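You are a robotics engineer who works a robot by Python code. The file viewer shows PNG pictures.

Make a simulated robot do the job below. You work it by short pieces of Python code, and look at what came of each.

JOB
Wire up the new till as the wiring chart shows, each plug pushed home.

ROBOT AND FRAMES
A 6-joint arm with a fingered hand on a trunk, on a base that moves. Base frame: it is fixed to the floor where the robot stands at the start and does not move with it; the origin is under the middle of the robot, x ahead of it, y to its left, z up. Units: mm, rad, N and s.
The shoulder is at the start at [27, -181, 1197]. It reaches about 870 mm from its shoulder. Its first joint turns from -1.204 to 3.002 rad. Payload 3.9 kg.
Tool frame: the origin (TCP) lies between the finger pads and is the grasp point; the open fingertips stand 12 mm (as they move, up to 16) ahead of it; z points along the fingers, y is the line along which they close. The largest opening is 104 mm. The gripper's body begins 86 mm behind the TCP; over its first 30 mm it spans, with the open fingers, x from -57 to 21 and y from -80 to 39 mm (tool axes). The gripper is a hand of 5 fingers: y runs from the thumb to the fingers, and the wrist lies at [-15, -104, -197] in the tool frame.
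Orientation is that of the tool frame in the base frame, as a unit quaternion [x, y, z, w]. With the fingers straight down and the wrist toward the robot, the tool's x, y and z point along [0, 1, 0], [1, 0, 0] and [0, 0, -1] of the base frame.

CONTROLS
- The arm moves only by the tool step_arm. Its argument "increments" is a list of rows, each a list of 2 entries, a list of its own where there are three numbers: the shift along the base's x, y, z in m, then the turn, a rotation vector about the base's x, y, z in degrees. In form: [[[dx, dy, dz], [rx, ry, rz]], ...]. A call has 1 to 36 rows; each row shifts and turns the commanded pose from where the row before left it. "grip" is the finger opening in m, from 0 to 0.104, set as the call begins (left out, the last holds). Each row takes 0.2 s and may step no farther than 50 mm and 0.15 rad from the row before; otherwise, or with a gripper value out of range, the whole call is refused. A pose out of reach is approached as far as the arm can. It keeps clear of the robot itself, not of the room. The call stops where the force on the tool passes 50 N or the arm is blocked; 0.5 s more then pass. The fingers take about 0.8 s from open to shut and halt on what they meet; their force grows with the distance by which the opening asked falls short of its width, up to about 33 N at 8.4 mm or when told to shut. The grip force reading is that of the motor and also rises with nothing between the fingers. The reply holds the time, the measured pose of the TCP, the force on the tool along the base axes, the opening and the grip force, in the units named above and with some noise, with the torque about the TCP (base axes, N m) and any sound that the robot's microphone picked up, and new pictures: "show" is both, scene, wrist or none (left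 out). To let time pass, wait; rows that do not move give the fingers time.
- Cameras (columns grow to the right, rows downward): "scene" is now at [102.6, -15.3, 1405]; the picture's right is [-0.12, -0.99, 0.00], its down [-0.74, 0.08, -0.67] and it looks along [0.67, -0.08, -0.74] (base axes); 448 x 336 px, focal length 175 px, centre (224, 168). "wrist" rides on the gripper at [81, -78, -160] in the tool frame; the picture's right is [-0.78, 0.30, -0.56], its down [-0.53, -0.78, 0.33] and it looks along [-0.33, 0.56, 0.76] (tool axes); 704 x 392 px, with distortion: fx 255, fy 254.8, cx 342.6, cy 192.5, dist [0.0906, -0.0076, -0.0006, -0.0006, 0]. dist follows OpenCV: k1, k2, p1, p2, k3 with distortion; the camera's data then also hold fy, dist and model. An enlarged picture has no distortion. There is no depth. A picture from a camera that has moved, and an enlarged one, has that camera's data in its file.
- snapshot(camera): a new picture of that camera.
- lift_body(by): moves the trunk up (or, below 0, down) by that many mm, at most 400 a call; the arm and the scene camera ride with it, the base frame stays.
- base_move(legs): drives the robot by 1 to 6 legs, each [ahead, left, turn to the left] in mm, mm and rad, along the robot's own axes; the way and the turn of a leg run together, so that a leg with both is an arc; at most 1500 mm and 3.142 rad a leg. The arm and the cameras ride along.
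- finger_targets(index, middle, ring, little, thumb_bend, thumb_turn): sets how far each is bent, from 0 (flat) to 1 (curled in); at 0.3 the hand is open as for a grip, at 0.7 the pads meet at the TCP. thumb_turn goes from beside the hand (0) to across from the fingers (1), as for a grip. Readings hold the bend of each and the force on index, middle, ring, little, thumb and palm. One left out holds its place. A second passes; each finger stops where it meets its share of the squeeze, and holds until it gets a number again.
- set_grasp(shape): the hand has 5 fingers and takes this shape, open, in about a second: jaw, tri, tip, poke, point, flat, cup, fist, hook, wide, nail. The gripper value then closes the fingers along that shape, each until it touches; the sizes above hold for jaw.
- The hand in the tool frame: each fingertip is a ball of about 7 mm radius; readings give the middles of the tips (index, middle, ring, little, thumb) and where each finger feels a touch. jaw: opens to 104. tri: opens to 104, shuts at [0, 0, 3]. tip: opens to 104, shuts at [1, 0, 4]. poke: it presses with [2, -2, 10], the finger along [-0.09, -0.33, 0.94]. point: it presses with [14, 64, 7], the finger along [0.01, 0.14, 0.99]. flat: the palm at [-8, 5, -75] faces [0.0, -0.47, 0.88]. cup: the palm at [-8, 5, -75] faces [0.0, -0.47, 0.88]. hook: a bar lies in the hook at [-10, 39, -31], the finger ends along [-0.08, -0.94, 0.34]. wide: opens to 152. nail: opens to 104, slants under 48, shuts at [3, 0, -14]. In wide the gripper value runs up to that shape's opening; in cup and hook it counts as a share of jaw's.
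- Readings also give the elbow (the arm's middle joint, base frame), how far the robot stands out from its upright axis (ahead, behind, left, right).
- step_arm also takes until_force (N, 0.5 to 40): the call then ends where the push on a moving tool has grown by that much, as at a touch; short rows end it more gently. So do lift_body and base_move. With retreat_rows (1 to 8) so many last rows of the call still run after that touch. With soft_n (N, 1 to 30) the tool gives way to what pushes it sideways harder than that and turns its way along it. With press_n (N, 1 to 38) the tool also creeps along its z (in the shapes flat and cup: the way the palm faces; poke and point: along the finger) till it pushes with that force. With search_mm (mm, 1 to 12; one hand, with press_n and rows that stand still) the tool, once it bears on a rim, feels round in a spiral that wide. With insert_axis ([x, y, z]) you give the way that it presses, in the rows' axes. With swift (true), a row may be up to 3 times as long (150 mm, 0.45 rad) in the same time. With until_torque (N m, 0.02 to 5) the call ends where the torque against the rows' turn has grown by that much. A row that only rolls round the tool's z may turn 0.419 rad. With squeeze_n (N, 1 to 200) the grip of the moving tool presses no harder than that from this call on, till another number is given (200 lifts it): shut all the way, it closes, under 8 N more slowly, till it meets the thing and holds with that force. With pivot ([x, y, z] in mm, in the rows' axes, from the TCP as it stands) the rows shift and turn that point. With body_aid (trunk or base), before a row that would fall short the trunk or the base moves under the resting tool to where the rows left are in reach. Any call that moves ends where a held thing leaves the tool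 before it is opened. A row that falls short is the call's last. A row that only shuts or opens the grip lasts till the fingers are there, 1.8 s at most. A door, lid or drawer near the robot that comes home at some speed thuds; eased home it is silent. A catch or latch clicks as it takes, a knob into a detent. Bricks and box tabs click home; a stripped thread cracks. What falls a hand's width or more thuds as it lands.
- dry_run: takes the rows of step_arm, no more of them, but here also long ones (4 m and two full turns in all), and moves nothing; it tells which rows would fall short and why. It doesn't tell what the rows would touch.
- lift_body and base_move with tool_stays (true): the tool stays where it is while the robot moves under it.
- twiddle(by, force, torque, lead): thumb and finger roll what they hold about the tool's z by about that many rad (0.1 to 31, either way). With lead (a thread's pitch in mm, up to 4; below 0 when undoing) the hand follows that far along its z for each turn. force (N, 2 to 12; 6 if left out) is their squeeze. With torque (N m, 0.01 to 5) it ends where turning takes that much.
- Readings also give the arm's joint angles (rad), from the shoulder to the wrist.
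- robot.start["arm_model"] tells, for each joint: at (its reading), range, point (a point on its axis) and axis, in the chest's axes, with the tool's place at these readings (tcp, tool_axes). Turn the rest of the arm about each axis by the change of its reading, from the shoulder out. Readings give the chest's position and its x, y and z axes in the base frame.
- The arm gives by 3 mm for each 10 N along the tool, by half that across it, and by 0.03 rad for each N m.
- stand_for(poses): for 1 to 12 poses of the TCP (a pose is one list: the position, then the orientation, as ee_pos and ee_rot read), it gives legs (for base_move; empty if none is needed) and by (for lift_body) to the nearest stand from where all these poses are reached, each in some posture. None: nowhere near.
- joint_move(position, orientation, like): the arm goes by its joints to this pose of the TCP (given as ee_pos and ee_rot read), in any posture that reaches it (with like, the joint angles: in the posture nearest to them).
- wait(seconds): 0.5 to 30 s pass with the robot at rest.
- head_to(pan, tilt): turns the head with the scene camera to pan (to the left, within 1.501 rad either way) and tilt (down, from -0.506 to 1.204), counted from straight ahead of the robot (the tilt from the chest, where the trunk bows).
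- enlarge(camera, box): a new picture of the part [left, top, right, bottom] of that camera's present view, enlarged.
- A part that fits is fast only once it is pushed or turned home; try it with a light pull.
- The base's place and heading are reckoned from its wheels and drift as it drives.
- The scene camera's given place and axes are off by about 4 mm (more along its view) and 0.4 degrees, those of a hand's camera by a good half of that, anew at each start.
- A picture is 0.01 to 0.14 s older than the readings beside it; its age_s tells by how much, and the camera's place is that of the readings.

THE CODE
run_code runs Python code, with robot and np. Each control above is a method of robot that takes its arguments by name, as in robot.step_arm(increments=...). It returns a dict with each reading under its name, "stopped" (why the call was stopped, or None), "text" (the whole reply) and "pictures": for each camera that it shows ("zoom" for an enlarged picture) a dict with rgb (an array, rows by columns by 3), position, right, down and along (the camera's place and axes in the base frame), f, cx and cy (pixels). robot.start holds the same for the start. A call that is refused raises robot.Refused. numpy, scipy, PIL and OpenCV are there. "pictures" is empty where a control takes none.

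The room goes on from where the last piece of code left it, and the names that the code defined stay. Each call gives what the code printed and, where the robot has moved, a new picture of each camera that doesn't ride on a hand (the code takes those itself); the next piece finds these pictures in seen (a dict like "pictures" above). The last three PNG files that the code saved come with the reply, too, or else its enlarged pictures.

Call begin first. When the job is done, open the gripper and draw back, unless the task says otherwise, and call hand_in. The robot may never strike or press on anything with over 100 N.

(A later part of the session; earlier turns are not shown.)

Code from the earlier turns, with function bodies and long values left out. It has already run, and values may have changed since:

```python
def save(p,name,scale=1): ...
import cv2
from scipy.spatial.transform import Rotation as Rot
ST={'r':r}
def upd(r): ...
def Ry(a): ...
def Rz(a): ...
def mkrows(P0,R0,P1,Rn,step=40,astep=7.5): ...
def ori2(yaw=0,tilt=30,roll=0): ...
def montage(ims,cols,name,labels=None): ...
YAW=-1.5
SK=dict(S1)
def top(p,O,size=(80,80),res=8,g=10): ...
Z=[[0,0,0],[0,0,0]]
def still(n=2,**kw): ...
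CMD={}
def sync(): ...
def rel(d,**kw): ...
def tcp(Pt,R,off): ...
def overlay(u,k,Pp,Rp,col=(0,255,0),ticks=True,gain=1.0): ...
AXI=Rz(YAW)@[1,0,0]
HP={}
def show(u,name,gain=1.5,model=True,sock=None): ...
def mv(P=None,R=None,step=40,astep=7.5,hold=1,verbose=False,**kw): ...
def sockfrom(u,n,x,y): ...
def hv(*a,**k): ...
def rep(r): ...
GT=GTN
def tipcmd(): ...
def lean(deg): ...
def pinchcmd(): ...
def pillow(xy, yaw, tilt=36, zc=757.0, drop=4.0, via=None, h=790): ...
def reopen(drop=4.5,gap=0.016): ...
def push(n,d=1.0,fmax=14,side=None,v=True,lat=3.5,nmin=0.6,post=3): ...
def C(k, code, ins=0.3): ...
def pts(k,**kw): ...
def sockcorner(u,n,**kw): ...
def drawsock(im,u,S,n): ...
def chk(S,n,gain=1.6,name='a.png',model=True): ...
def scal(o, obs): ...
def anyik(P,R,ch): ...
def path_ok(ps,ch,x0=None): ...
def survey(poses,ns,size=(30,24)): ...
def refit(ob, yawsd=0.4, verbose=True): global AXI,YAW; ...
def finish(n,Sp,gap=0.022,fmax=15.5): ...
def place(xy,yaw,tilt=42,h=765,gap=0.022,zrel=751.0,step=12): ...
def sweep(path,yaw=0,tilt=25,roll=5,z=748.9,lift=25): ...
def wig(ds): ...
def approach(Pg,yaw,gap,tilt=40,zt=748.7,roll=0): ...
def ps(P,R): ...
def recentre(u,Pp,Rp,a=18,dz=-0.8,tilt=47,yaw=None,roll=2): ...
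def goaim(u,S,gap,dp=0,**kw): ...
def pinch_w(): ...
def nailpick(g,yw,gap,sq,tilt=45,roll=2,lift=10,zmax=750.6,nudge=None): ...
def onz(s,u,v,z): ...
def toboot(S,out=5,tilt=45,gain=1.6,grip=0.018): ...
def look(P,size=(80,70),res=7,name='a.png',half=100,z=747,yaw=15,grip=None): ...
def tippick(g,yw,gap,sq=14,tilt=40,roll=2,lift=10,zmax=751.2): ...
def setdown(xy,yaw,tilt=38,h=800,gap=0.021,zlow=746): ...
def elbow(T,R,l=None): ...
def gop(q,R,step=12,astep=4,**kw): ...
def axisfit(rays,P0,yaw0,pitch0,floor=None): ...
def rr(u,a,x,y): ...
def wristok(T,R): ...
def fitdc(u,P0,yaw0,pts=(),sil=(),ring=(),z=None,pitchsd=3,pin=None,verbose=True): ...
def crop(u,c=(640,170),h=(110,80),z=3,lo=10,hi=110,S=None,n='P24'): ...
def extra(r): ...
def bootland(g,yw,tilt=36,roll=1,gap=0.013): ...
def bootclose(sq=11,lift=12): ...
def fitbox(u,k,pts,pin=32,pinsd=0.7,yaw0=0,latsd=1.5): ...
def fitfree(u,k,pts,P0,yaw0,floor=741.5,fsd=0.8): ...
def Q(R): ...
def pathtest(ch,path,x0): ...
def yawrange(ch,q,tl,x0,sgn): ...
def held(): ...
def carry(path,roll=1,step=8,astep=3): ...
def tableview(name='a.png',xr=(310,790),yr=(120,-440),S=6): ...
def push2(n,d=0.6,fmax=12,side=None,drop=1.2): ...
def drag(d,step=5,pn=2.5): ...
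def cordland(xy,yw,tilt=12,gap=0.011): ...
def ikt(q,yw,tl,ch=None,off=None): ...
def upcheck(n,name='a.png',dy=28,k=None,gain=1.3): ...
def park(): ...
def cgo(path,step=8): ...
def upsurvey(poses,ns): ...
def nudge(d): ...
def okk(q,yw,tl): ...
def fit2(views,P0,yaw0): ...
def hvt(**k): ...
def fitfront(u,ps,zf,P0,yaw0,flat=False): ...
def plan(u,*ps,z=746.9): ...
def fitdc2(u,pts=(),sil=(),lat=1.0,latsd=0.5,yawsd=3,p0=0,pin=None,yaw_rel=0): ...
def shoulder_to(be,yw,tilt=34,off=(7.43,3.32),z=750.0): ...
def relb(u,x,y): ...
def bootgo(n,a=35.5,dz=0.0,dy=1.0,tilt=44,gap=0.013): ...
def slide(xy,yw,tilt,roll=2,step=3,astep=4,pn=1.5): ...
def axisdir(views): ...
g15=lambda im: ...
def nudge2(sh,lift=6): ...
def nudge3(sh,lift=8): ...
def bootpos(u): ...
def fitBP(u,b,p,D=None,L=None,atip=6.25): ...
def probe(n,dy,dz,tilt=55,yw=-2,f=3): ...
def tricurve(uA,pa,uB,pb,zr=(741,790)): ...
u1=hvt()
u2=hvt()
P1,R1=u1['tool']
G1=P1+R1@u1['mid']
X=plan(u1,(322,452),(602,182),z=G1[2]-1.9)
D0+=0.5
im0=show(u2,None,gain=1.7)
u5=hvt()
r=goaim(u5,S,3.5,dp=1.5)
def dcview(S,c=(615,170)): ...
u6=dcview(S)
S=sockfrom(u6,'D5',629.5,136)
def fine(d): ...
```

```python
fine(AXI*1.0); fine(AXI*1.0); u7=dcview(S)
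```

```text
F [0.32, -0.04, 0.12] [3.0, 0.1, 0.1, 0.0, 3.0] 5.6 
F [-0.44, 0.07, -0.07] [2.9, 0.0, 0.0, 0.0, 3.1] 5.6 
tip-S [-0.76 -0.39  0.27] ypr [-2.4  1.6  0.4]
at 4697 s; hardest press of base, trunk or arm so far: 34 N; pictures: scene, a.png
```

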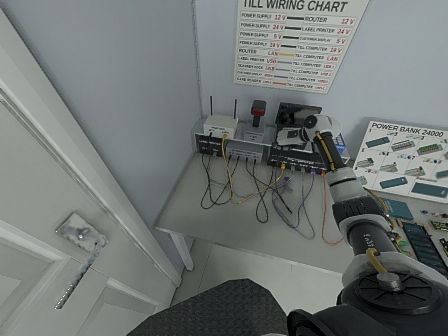

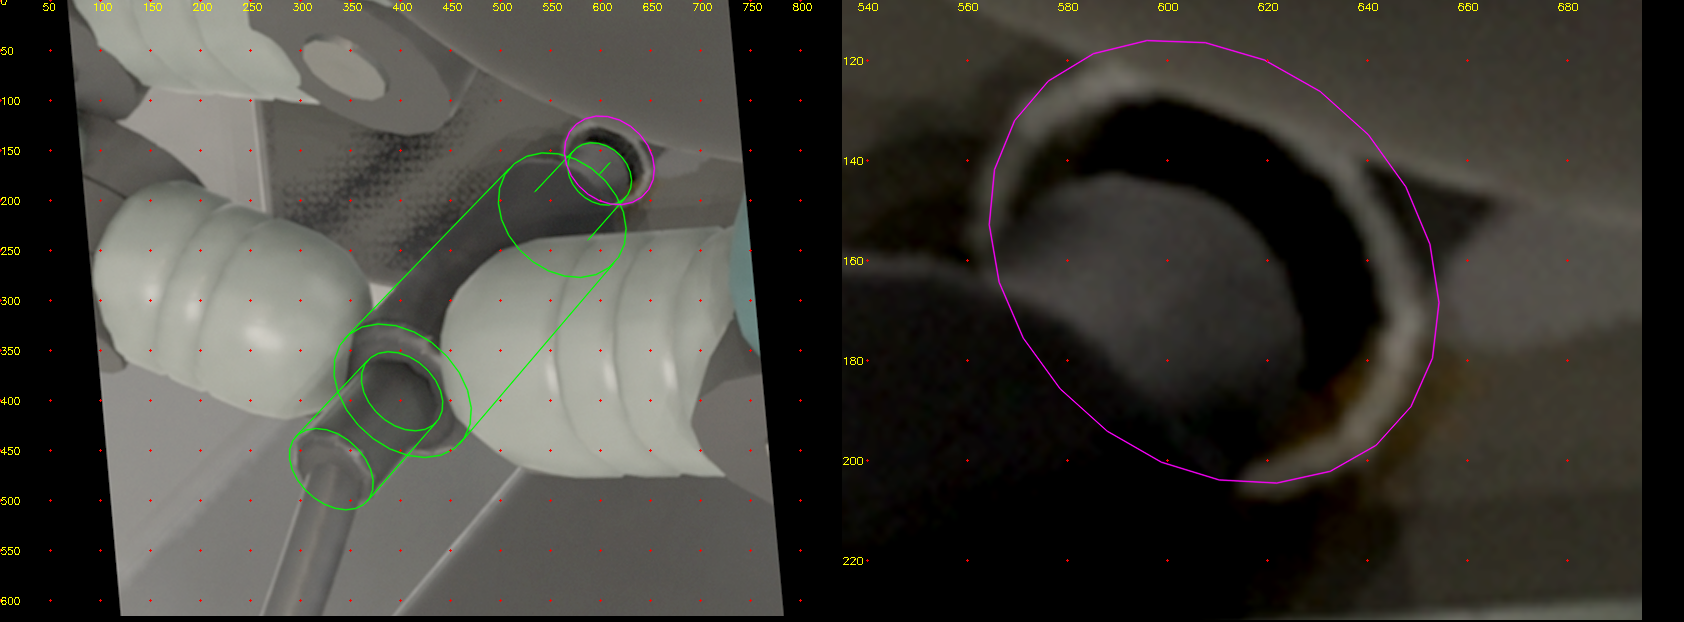

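```python
TP=None
def steps(ds,c=(600,180),stop=6):
    ims=[]; ref=None
    for d in ds:
        r=fine(d); u=hvt(); P,R=u['tool']; g=u['rgb'].astype(np.float32).mean(2)
        m=cv2.matchTemplate(np.ascontiguousarray(g[400:540,270:420]),BT,cv2.TM_CCOEFF_NORMED); _,sc,_,loc=cv2.minMaxLoc(m); sh=np.array(loc)-30
        print('tip-S',(P+R@(HP['P']+HP['R']@[9,0,0])-S).round(2),'boot shift',sh,round(sc,2))
        ims.append(cv2.resize(crop(u,c=(470,300),h=(230,220),z=2,lo=20,hi=200),None,fx=0.7,fy=0.7,interpolation=cv2.INTER_AREA))
        if np.abs(sh).max()>stop or not held() or max(r['finger forces'][1:4])>1: break
    montage(ims[-3:],3,'a.png'); return u
BT=u7['rgb'].astype(np.float32).mean(2)[430:510,300:390].copy()
u8=steps([AXI*0.9]*3)
```

```text
F [-0.13, 0.31, -0.21] [2.9, 0.0, 0.0, 0.1, 3.0] 5.6 
tip-S [-0.37 -0.41  0.26] boot shift [0 0] 0.98
F [-1.32, -0.36, -0.11] [3.0, 0.0, 0.1, 0.0, 3.3] 5.6 
tip-S [ 0.54 -0.32  0.31] boot shift [-6  4] 0.97
F [-1.79, 0.21, -0.07] [3.1, 0.0, 0.0, 0.0, 3.2] 5.6 
tip-S [ 1.27 -0.78  0.5 ] boot shift [-4  6] 0.97
at 4701 s; hardest press of base, trunk or arm so far: 34 N; pictures: scene, a.png
```

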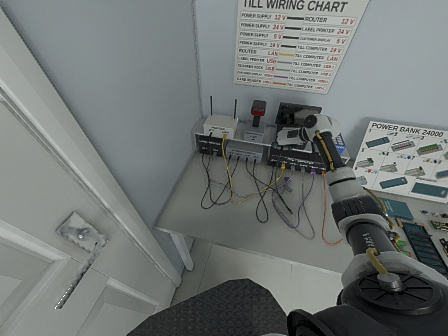

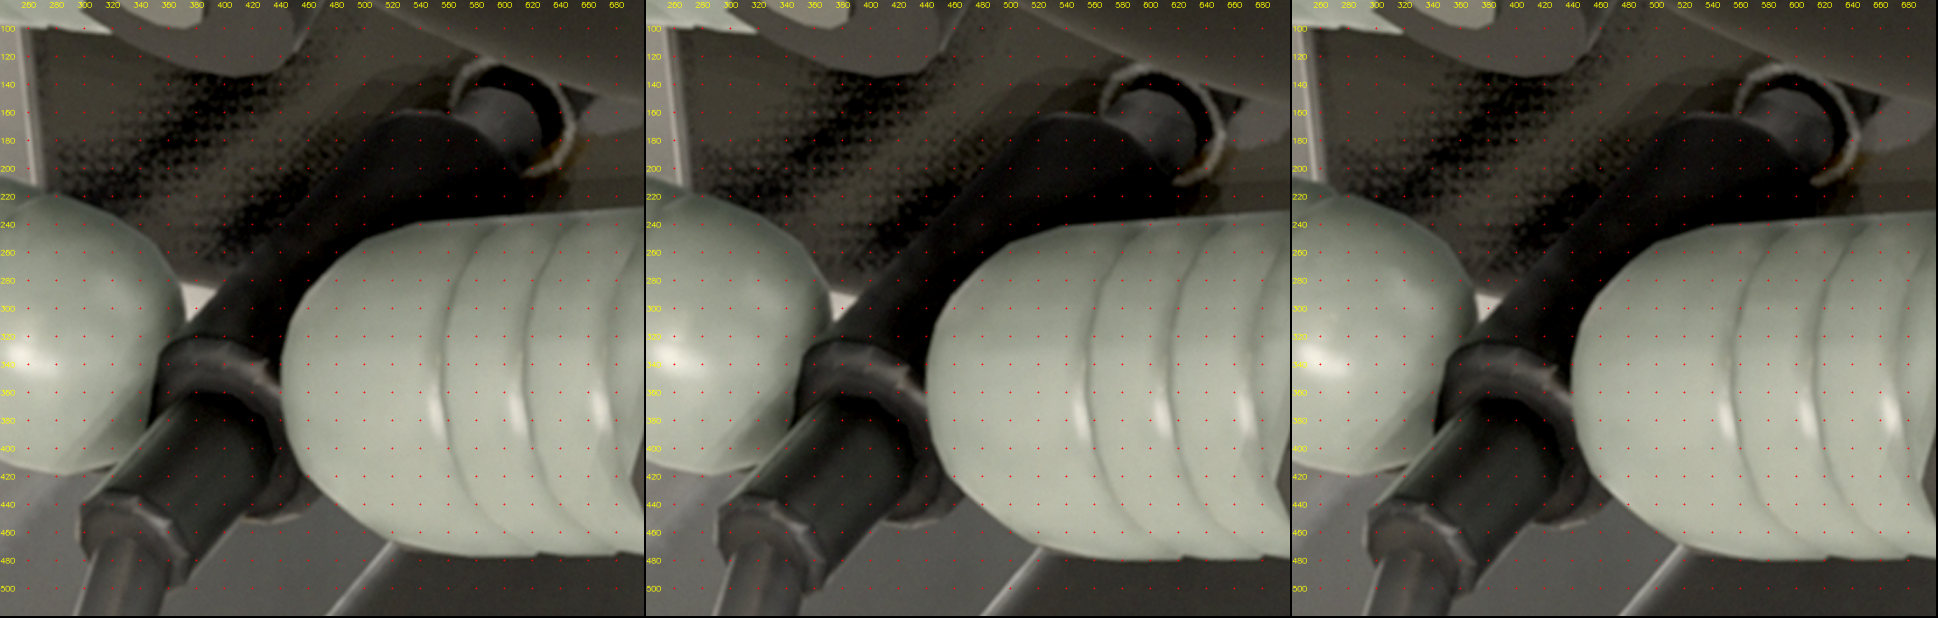

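```python
u8=steps([AXI*0.8]*3,stop=16)
```

```text
F [-2.44, 0.27, -0.6] [6.8, 0.1, 0.1, 0.1, 6.6] 5.5 
tip-S [ 1.85 -0.39  0.41] boot shift [-6 14] 0.94
F [-2.59, 0.19, -0.42] [7.9, 0.0, 0.0, 0.0, 7.6] 5.7 
tip-S [ 1.85 -0.39  0.41] boot shift [-6 14] 0.91
F [-3.56, 0.39, -0.96] [8.3, 0.0, 0.1, 0.0, 7.7] 5.8 
tip-S [ 3.38 -0.05 -1.14] boot shift [-6 19] 0.95
at 4705 s; hardest press of base, trunk or arm so far: 34 N; pictures: scene, a.png
```

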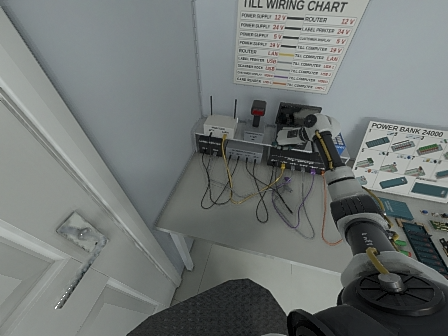

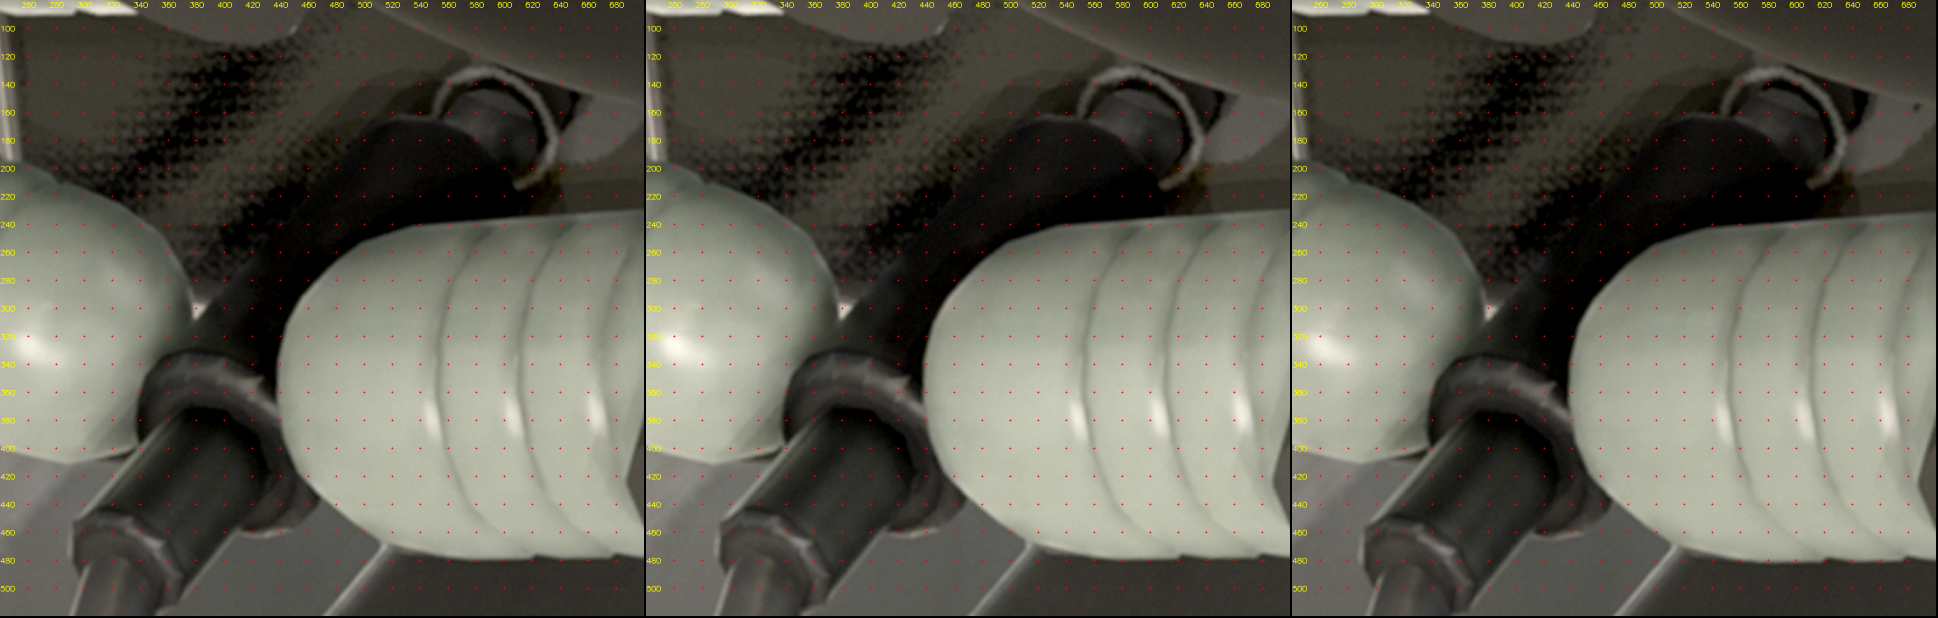

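```python
def steps(ds,stop=30,gmin=4.9,fmax=8):
    ims=[]
    for d in ds:
        r=fine(d); u=hvt(wait=0); P,R=u['tool']; g=u['rgb'].astype(np.float32).mean(2)
        m=cv2.matchTemplate(np.ascontiguousarray(g[390:560,250:430]),BT,cv2.TM_CCOEFF_NORMED); _,sc,_,loc=cv2.minMaxLoc(m); sh=np.array(loc)-[50,40]
        print('   tip-S',(P+R@(HP['P']+HP['R']@[9,0,0])-S).round(2),'boot shift',sh,round(sc,2))
        ims.append(cv2.resize(crop(u,c=(470,310),h=(230,220),z=2,lo=15,hi=170),None,fx=0.7,fy=0.7,interpolation=cv2.INTER_AREA))
        if np.abs(sh).max()>stop or not held() or max(r['finger forces'][1:4])>1 or r['finger_gap']<gmin or -r['mean force'][0]>fmax: break
    montage(ims[-3:],3,'a.png'); return u
u8=steps([AXI*0.8+[0,0,0.35]]*3,stop=28)
```

```text
F [-4.0, 0.75, -0.56] [8.3, 0.1, 0.0, 0.0, 8.3] 5.8 
   tip-S [ 3.3   0.05 -0.42] boot shift [-6 14] 0.94
F [-4.66, 0.2, -0.94] [8.3, 0.0, 0.0, 0.0, 8.7] 5.7 
   tip-S [5.29 0.38 0.39] boot shift [-14  19] 0.96
F [-4.62, 0.11, -0.66] [8.1, 0.1, 0.0, 0.0, 9.2] 5.7 
   tip-S [5.03 0.01 1.34] boot shift [-18  13] 0.96
at 4708 s; hardest press of base, trunk or arm so far: 34 N; pictures: scene, a.png
```

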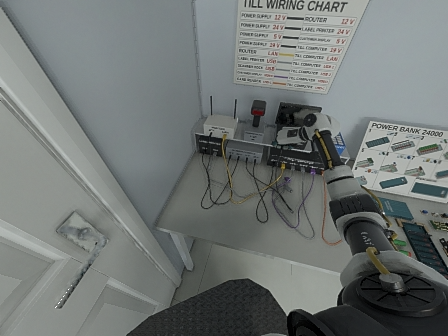

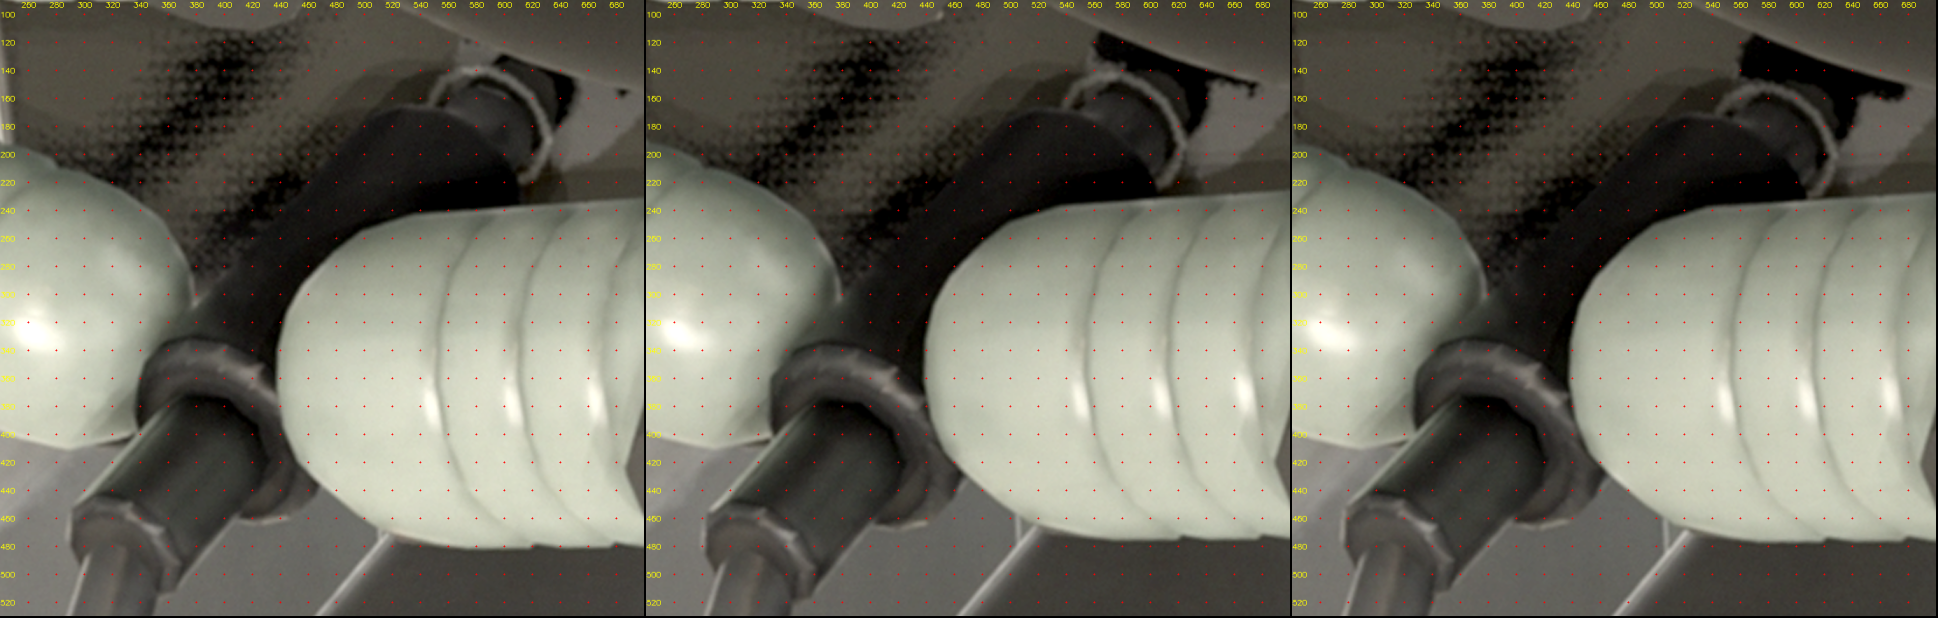

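```python
u8=steps([AXI*0.8+[0,-0.05,0.1]]*3,stop=36)
```

```text
F [-4.12, 0.0, -1.21] [7.8, 0.0, 1.3, 0.0, 8.4] 5.7 
   tip-S [ 6.46 -0.97  1.28] boot shift [-25  12] 0.94
at 4709 s; hardest press of base, trunk or arm so far: 34 N; pictures: scene, a.png
```

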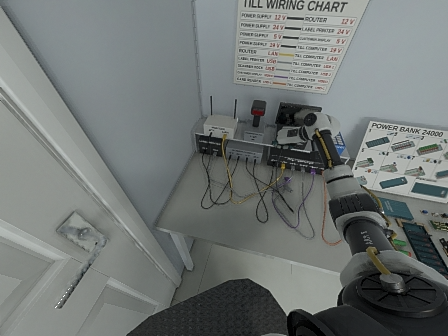

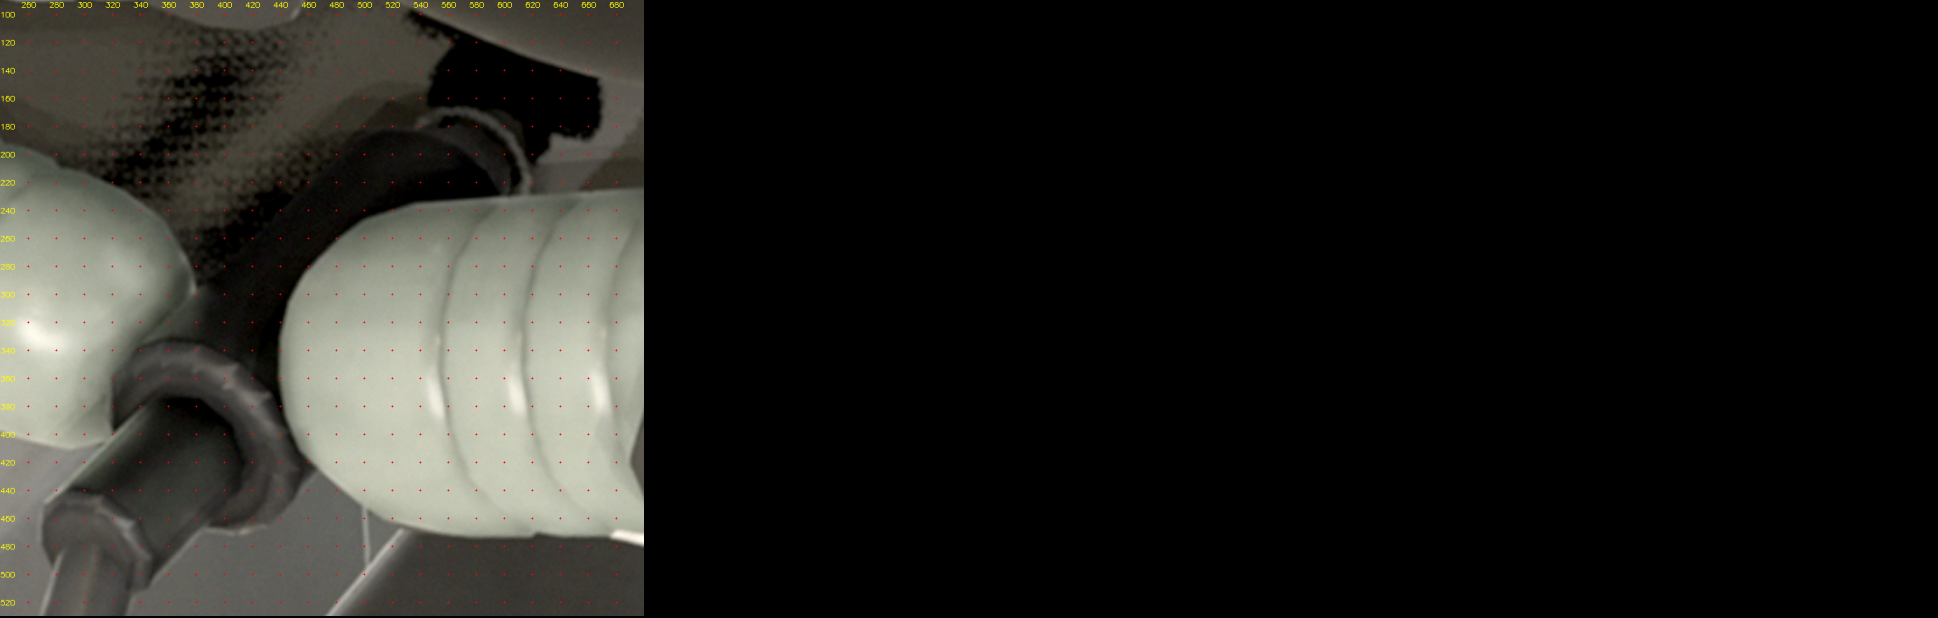

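```python
def tiltpush(dt,d,side=(0,0,0)):
    G=pinchcmd(); R=Rz(YAW)@Ry(-dt)@Rz(-YAW)@CMD['R']; T=tcp(G+AXI*d+np.array(side),R,GT)
    r=upd(robot.step_arm(increments=mkrows(CMD['P'],CMD['R'],T,R,3,3)+[Z,Z,Z])); CMD['P'],CMD['R']=T,R
    print('F',r['mean force'],r['finger forces'][:5],r['finger_gap'],pinch_w(),extra(r) or ''); return r
ims=[]
for dt,d in ((2,0.0),(2,0.6),(2,0.8)):
    r=tiltpush(dt,d,(0,0,-0.1)); u=hvt(wait=0); ims.append(cv2.resize(crop(u,c=(470,310),h=(230,220),z=2,lo=15,hi=170),None,fx=0.7,fy=0.7,interpolation=cv2.INTER_AREA))
    if not held() or r['finger_gap']<4.9: break
montage(ims,3,'a.png')
```

```text
F [-3.07, -0.8, -0.76] [7.6, 0.0, 0.0, 0.1, 8.8] 5.7 [ 735.34 -101.51  895.26] 
F [-3.15, 0.51, -0.78] [8.6, 0.0, 0.0, 0.0, 8.8] 5.8 [ 736.11 -102.94  895.51] 
F [-4.15, 0.2, -1.08] [8.4, 0.0, 0.1, 0.0, 8.4] 5.9 [ 736.66 -101.49  894.84]
at 4712 s; hardest press of base, trunk or arm so far: 34 N; pictures: scene, a.png
```

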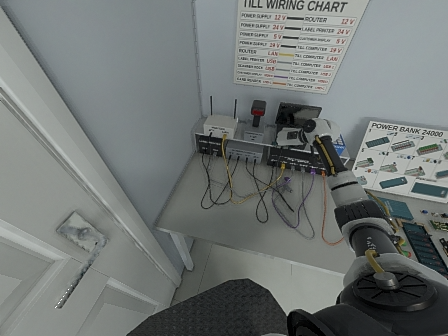

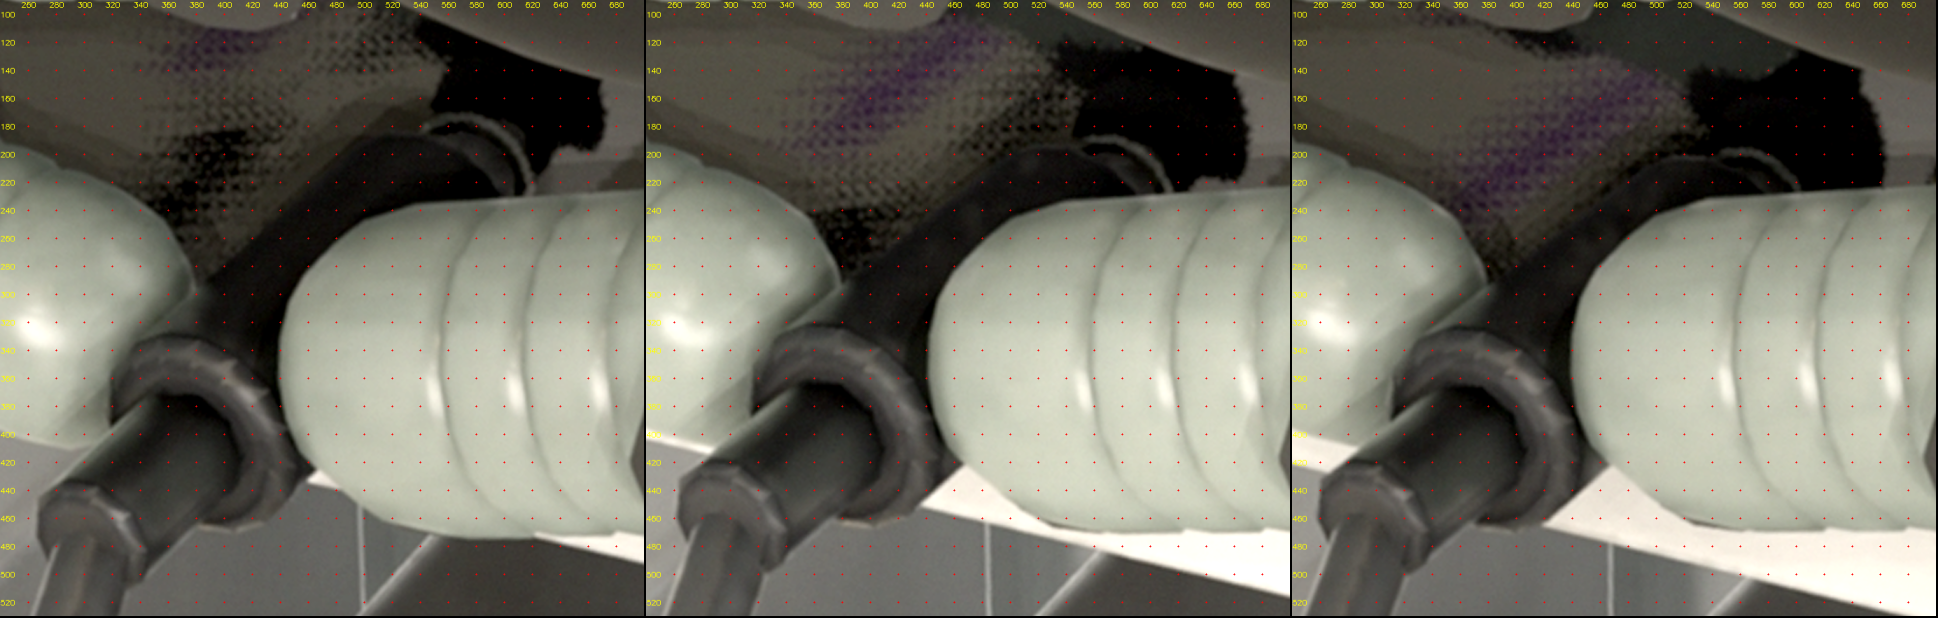

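```python
ims=[]
for dt,d in ((2,0.8),(2,0.8),(1.5,0.9),(1,0.9),(0,0.9),(0,0.9)):
    r=tiltpush(dt,d,(0,0,-0.1)); u=hvt(wait=0); ims.append(cv2.resize(crop(u,c=(470,310),h=(230,220),z=2,lo=15,hi=170),None,fx=0.7,fy=0.7,interpolation=cv2.INTER_AREA))
    if not held() or r['finger_gap']<4.9 or any('heard' in e for e in extra(r)) or max(r['finger forces'][1:4])>1.5 or -r['mean force'][0]>8.5: break
montage(ims[-3:],3,'a.png')
```

```text
F [-4.44, -0.53, -1.02] [8.1, 0.0, 0.1, 0.1, 9.0] 5.9 [ 736.8  -101.1   894.53] 
F [-3.87, -0.36, -0.31] [7.6, 0.0, 0.0, 0.0, 8.6] 5.7 [ 738.74 -101.51  896.22] 
F [-3.83, -0.54, -0.43] [6.7, 0.0, 0.0, 0.1, 8.1] 5.7 [ 740.42 -102.4   898.73] 
F [-3.46, -0.73, 0.81] [6.6, 0.0, 0.0, 0.0, 7.4] 5.5 [ 740.53 -102.65  896.75] 
F [-3.91, -0.35, 0.99] [6.9, 0.0, 0.1, 0.1, 7.4] 5.5 [ 741.02 -102.96  896.63] 
F [-4.03, -1.24, 0.99] [6.5, 0.1, 0.0, 0.1, 8.1] 5.4 [ 742.98 -101.44  896.97]
at 4717 s; hardest press of base, trunk or arm so far: 34 N; pictures: scene, a.png
```

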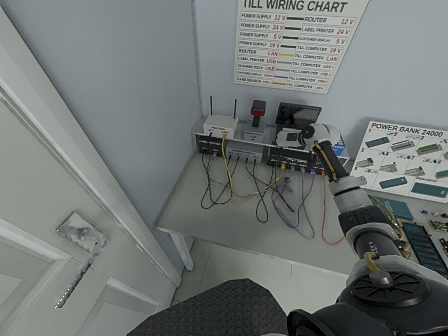

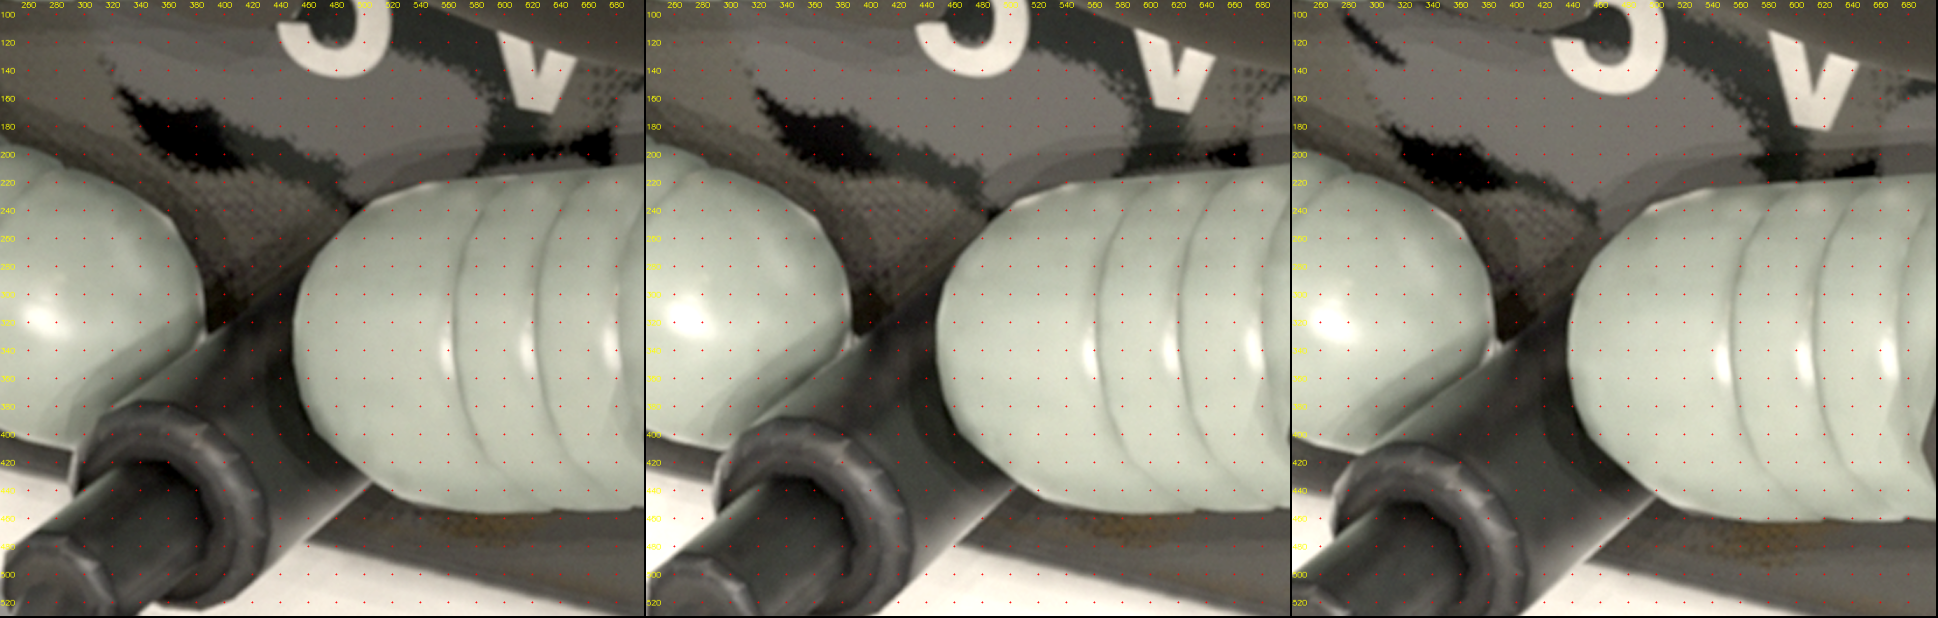

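```python
r=still(6,grip=0.015); rep(r); sync(); r=rel([-3,0,0],step=2); u=hv(size=(70,56),res=12,at=S-AXI*20); im=overlay(u,'dc',S,Rz(YAW),gain=1.7); save(dict(rgb=im),'a.png')
```

```text
pos [754.8, -99.0, 887.7] F [-0.59, -0.34, 0.03] gap 15.4 ff [0.0, 0.0, 0.5, 0.0, 0.0] mid [743.33 -99.84 896.89] touch: [-, -, [-34.2, 24.1, -29.3], -, -]
at 4721 s; hardest press of base, trunk or arm so far: 34 N; pictures: scene, a.png
```

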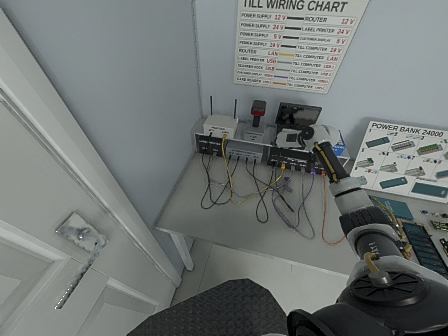

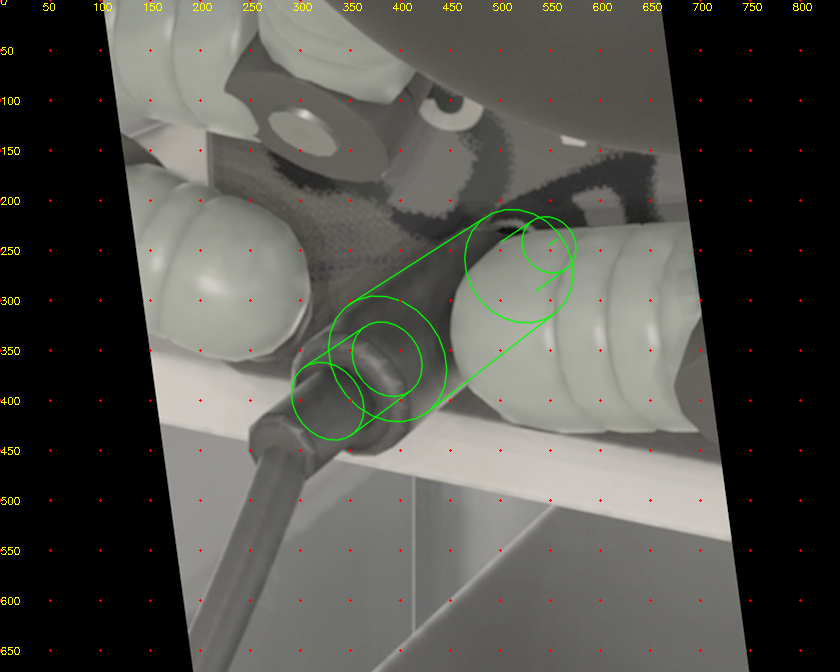

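```python
Pp,Rp=fitdc(u,S-AXI*3.5,-2,pts=[(-36,283,447,0.3),(-26,348,394,0.3)],pitchsd=4,z=S[2]-0.6)
R=ori2(YAW,44,1); G=pinch_w(); g=Pp-Rp[:,0]*33.5+[0,1.2,0.5]; print(g)
r=mv(tcp([g[0]+2,g[1],G[2]+0.5],R,GT),R,step=3,astep=1.5,until_force=1.5); r=mv(tcp(g,R,GT),R,step=1.5,until_force=1.5); rep(r)
u=hvt(); show(u,'a.png',model=False,gain=1.8)
```

```text
front [ 754.5 -103.8  893.4   -2.9    2.9] pinch in plug [-14.6   3.4   3.2] res [ 0.1 -0.3 -0.1  0.4  0.   0.7]
[ 721.06 -100.88  892.2 ]
pos [732.1, -100.5, 883.3] F [-0.2, 0.2, -0.3] gap 15.4 ff [0.0, 0.0, 0.0, 0.1, 0.1] mid [ 719.97 -101.13  891.62]
at 4725 s; hardest press of base, trunk or arm so far: 34 N; pictures: scene, a.png
```

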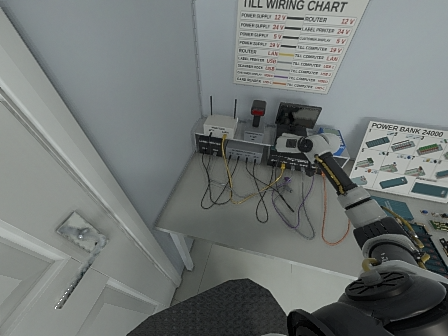

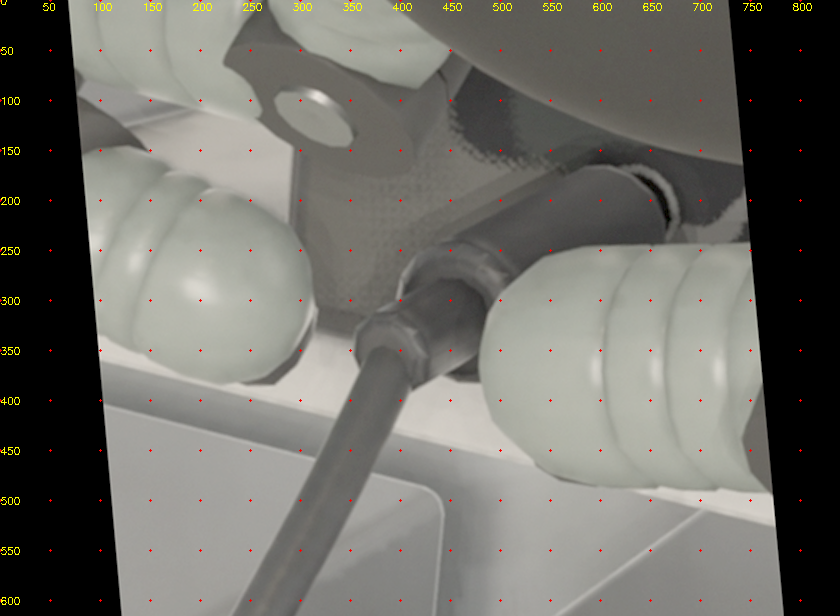

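```python
r=still(8,grip=0.0,squeeze_n=6); rep(r); u0=hvt(wait=0)
sn=False
if held():
    sn=push2(26,d=0.8,fmax=14,drop=2.5)
u1=hvt(wait=0); rep(ST['r']); print(sn)
montage([show(x,None,model=False,gain=1.8) for x in (u0,u1)],2,'a.png')
```

```text
pos [731.8, -100.3, 883.4] F [-0.3, 0.46, 0.08] gap 1.8 ff [3.3, 0.1, 0.0, 0.0, 2.2] mid [ 719.68 -102.47  891.41] touch: [[1.4, 1.1, -10.9], -, -, -, [2.3, -5.2, -13.1]] 
1: x732 F(-0.9 1.1 -0.2) N4/2
1: x732 F(-2.2 0.8 0.1) N7/5
1: x734 F(-3.5 0.3 -0.0) N7/6
1: x734 F(-4.3 0.9 -0.1) N6/5
1: x734 F(-5.1 1.1 -0.4) N7/6
1: x734 F(-6.3 1.0 0.2) N7/6
1: x736 F(-7.2 0.4 -0.1) N8/8
1: x736 F(-8.9 0.6 -0.1) N9/8
1: x736 F(-9.6 0.8 0.2) N9/8
1: x736 F(-11.2 1.9 0.2) N12/9
1: x736 F(-12.6 1.2 -0.1) N12/10
1: x736 F(-13.3 1.1 0.1) N13/10
1: x737 F(-15.2 1.4 0.1) N16/11
pos [736.7, -100.9, 882.7] F [-15.25, 1.44, 0.09] gap 3.7 ff [15.9, 0.1, 0.0, 0.0, 11.0] mid [ 723.19 -102.9   891.19] touch: [[0.0, 1.8, -9.5], -, -, -, [2.2, -5.4, -11.2]] 
False
at 4739 s; hardest press of base, trunk or arm so far: 34 N; pictures: scene, a.png
```

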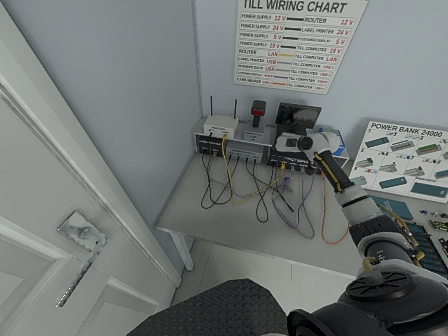

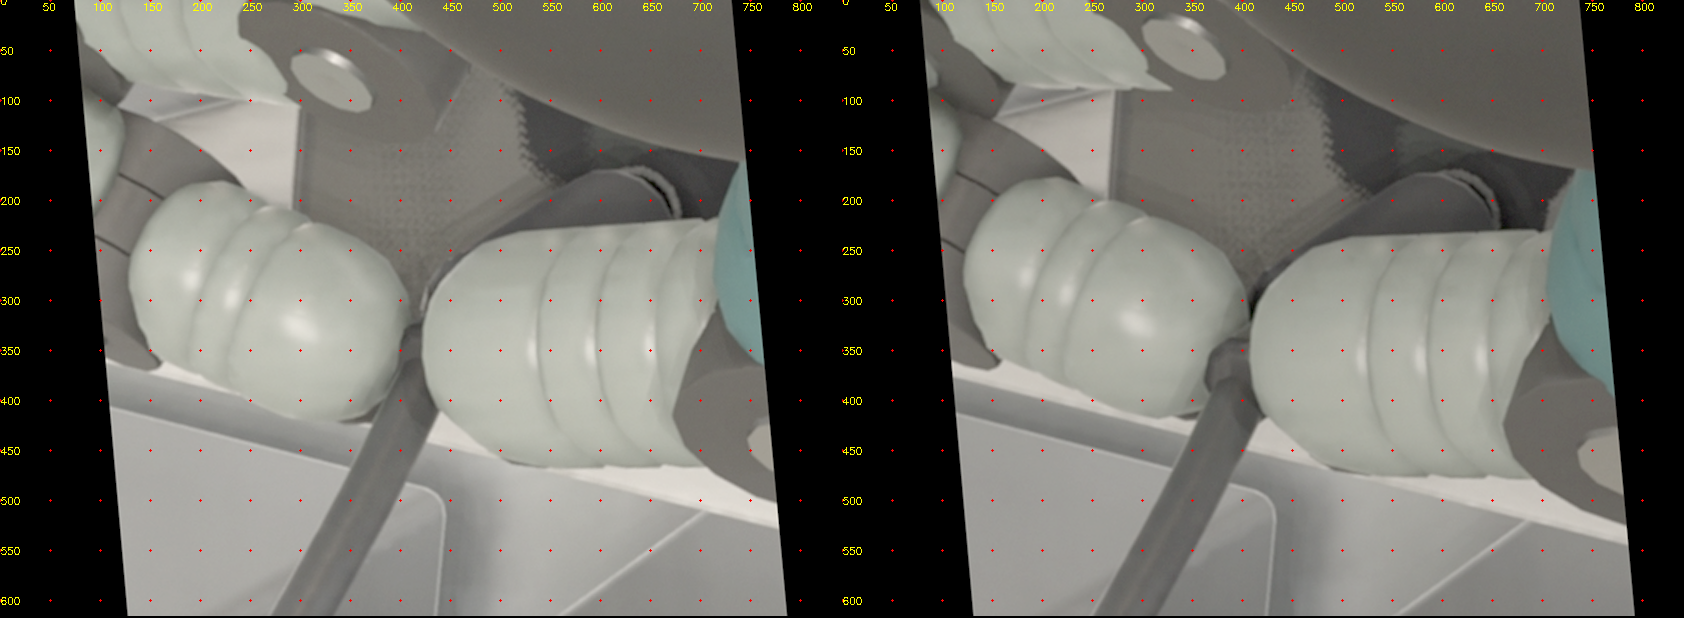

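```python
for i in range(6):
    s=push(1,d=0.15,fmax=20,side=[0,0.35,0.7],lat=5); print(pinch_w())
    if s or ST['r']['mean force'][0]>-11: break
u1=hvt(wait=0); show(u1,'a.png',model=False,gain=1.8); rep(ST['r'])
```

```text
1: x737 F(-15.2 1.9 0.0) N16/11
[ 723.19 -102.9   891.19]
1: x738 F(-13.3 1.1 0.1) N15/11
[ 723.99 -102.4   892.39]
1: x742 F(-9.8 0.9 -0.4) N11/9 ['heard: snap']
[ 727.96 -102.2   893.25]
pos [741.5, -100.2, 884.8] F [-9.77, 0.93, -0.37] gap 3.2 ff [10.9, 0.2, 0.0, 0.1, 9.2] mid [ 727.96 -102.2   893.25] touch: [[0.8, 1.7, -9.4], -, -, -, [2.0, -5.9, -10.8]] ['heard: snap']
at 4742 s; hardest press of base, trunk or arm so far: 34 N; pictures: scene, a.png
```

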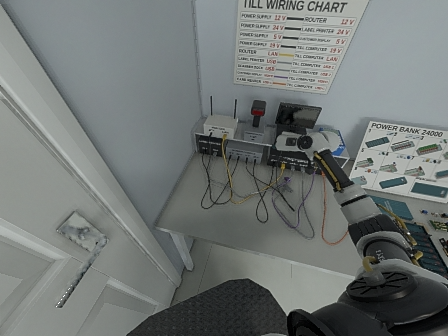

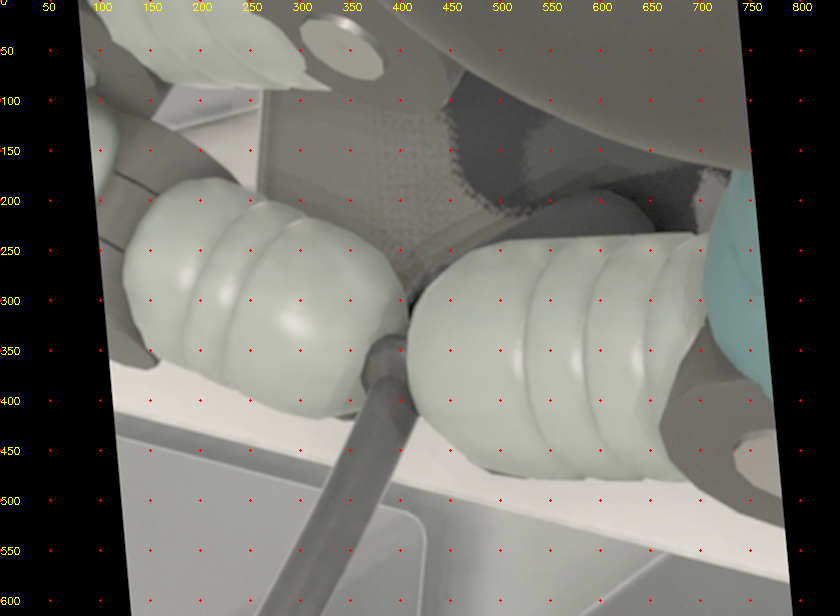

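```python
s=push(4,d=0.8,fmax=13.5,lat=5)
def unload():
    for i in range(10):
        s=push(1,d=-1.6,fmax=30,lat=9,nmin=0,v=False)
        if ST['r']['mean force'][0]>-2.2: break
    print('unloaded',ST['r']['mean force'])
unload(); r=still(5,grip=0.014); rel([-2,0,7],step=3); rel([-12,0,25],step=10); r=still(3,grip=0.05)
im=upcheck('D5',None,k='dc',gain=1.9); u=hv(None,at=SK['D5']-AXI*17,size=(60,50),res=10); montage([overlay(u,None,0,0,gain=1.9,ticks=False),im],2,'a.png')
```

```text
1: x742 F(-8.7 0.8 -0.9) N11/9 | 2: x741 F(-9.9 1.4 -0.7) N13/9 | 3: x741 F(-11.6 1.9 -0.8) N14/10 | 4: x742 F(-13.6 1.8 0.3) N16/12
unloaded [-1.66, -0.41, 1.25]
at 4756 s; hardest press of base, trunk or arm so far: 34 N; pictures: scene, a.png
```

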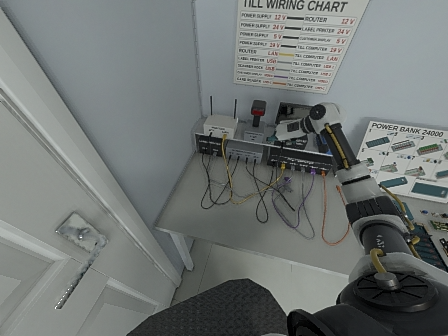

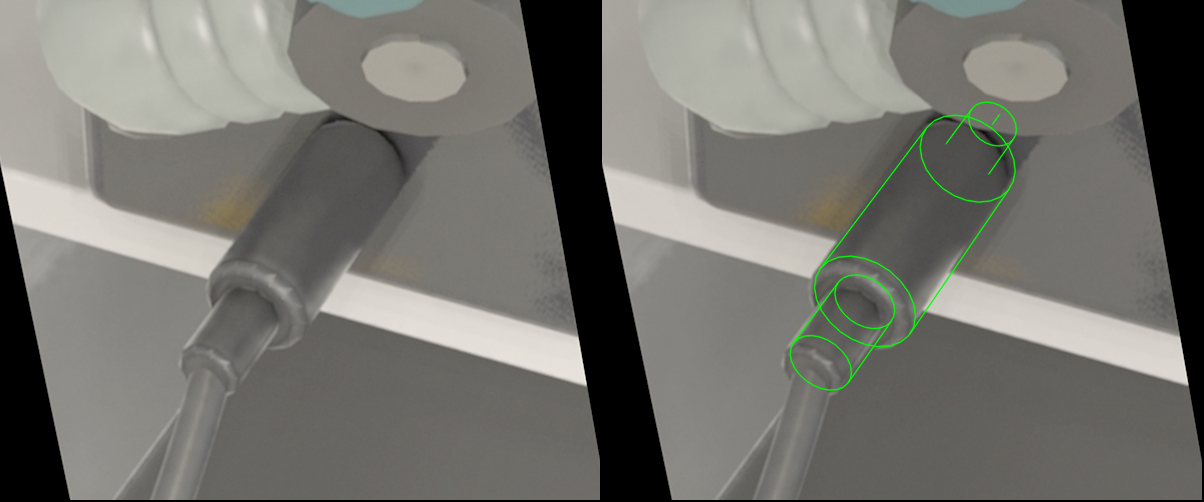

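```python
mv([660,-150,935],ori2(12,28),step=20); mv([670,-290,915],ori2(20,30),step=30); sb=tableview('b.png',xr=(380,790),yr=(150,-440))
im=top(sb,[580,-150,745],size=(600,420),res=2.6,g=50); save(dict(rgb=g15(im)),'a.png')
```

```text
at 4760 s; hardest press of base, trunk or arm so far: 34 N; pictures: scene, b.png, a.png
```

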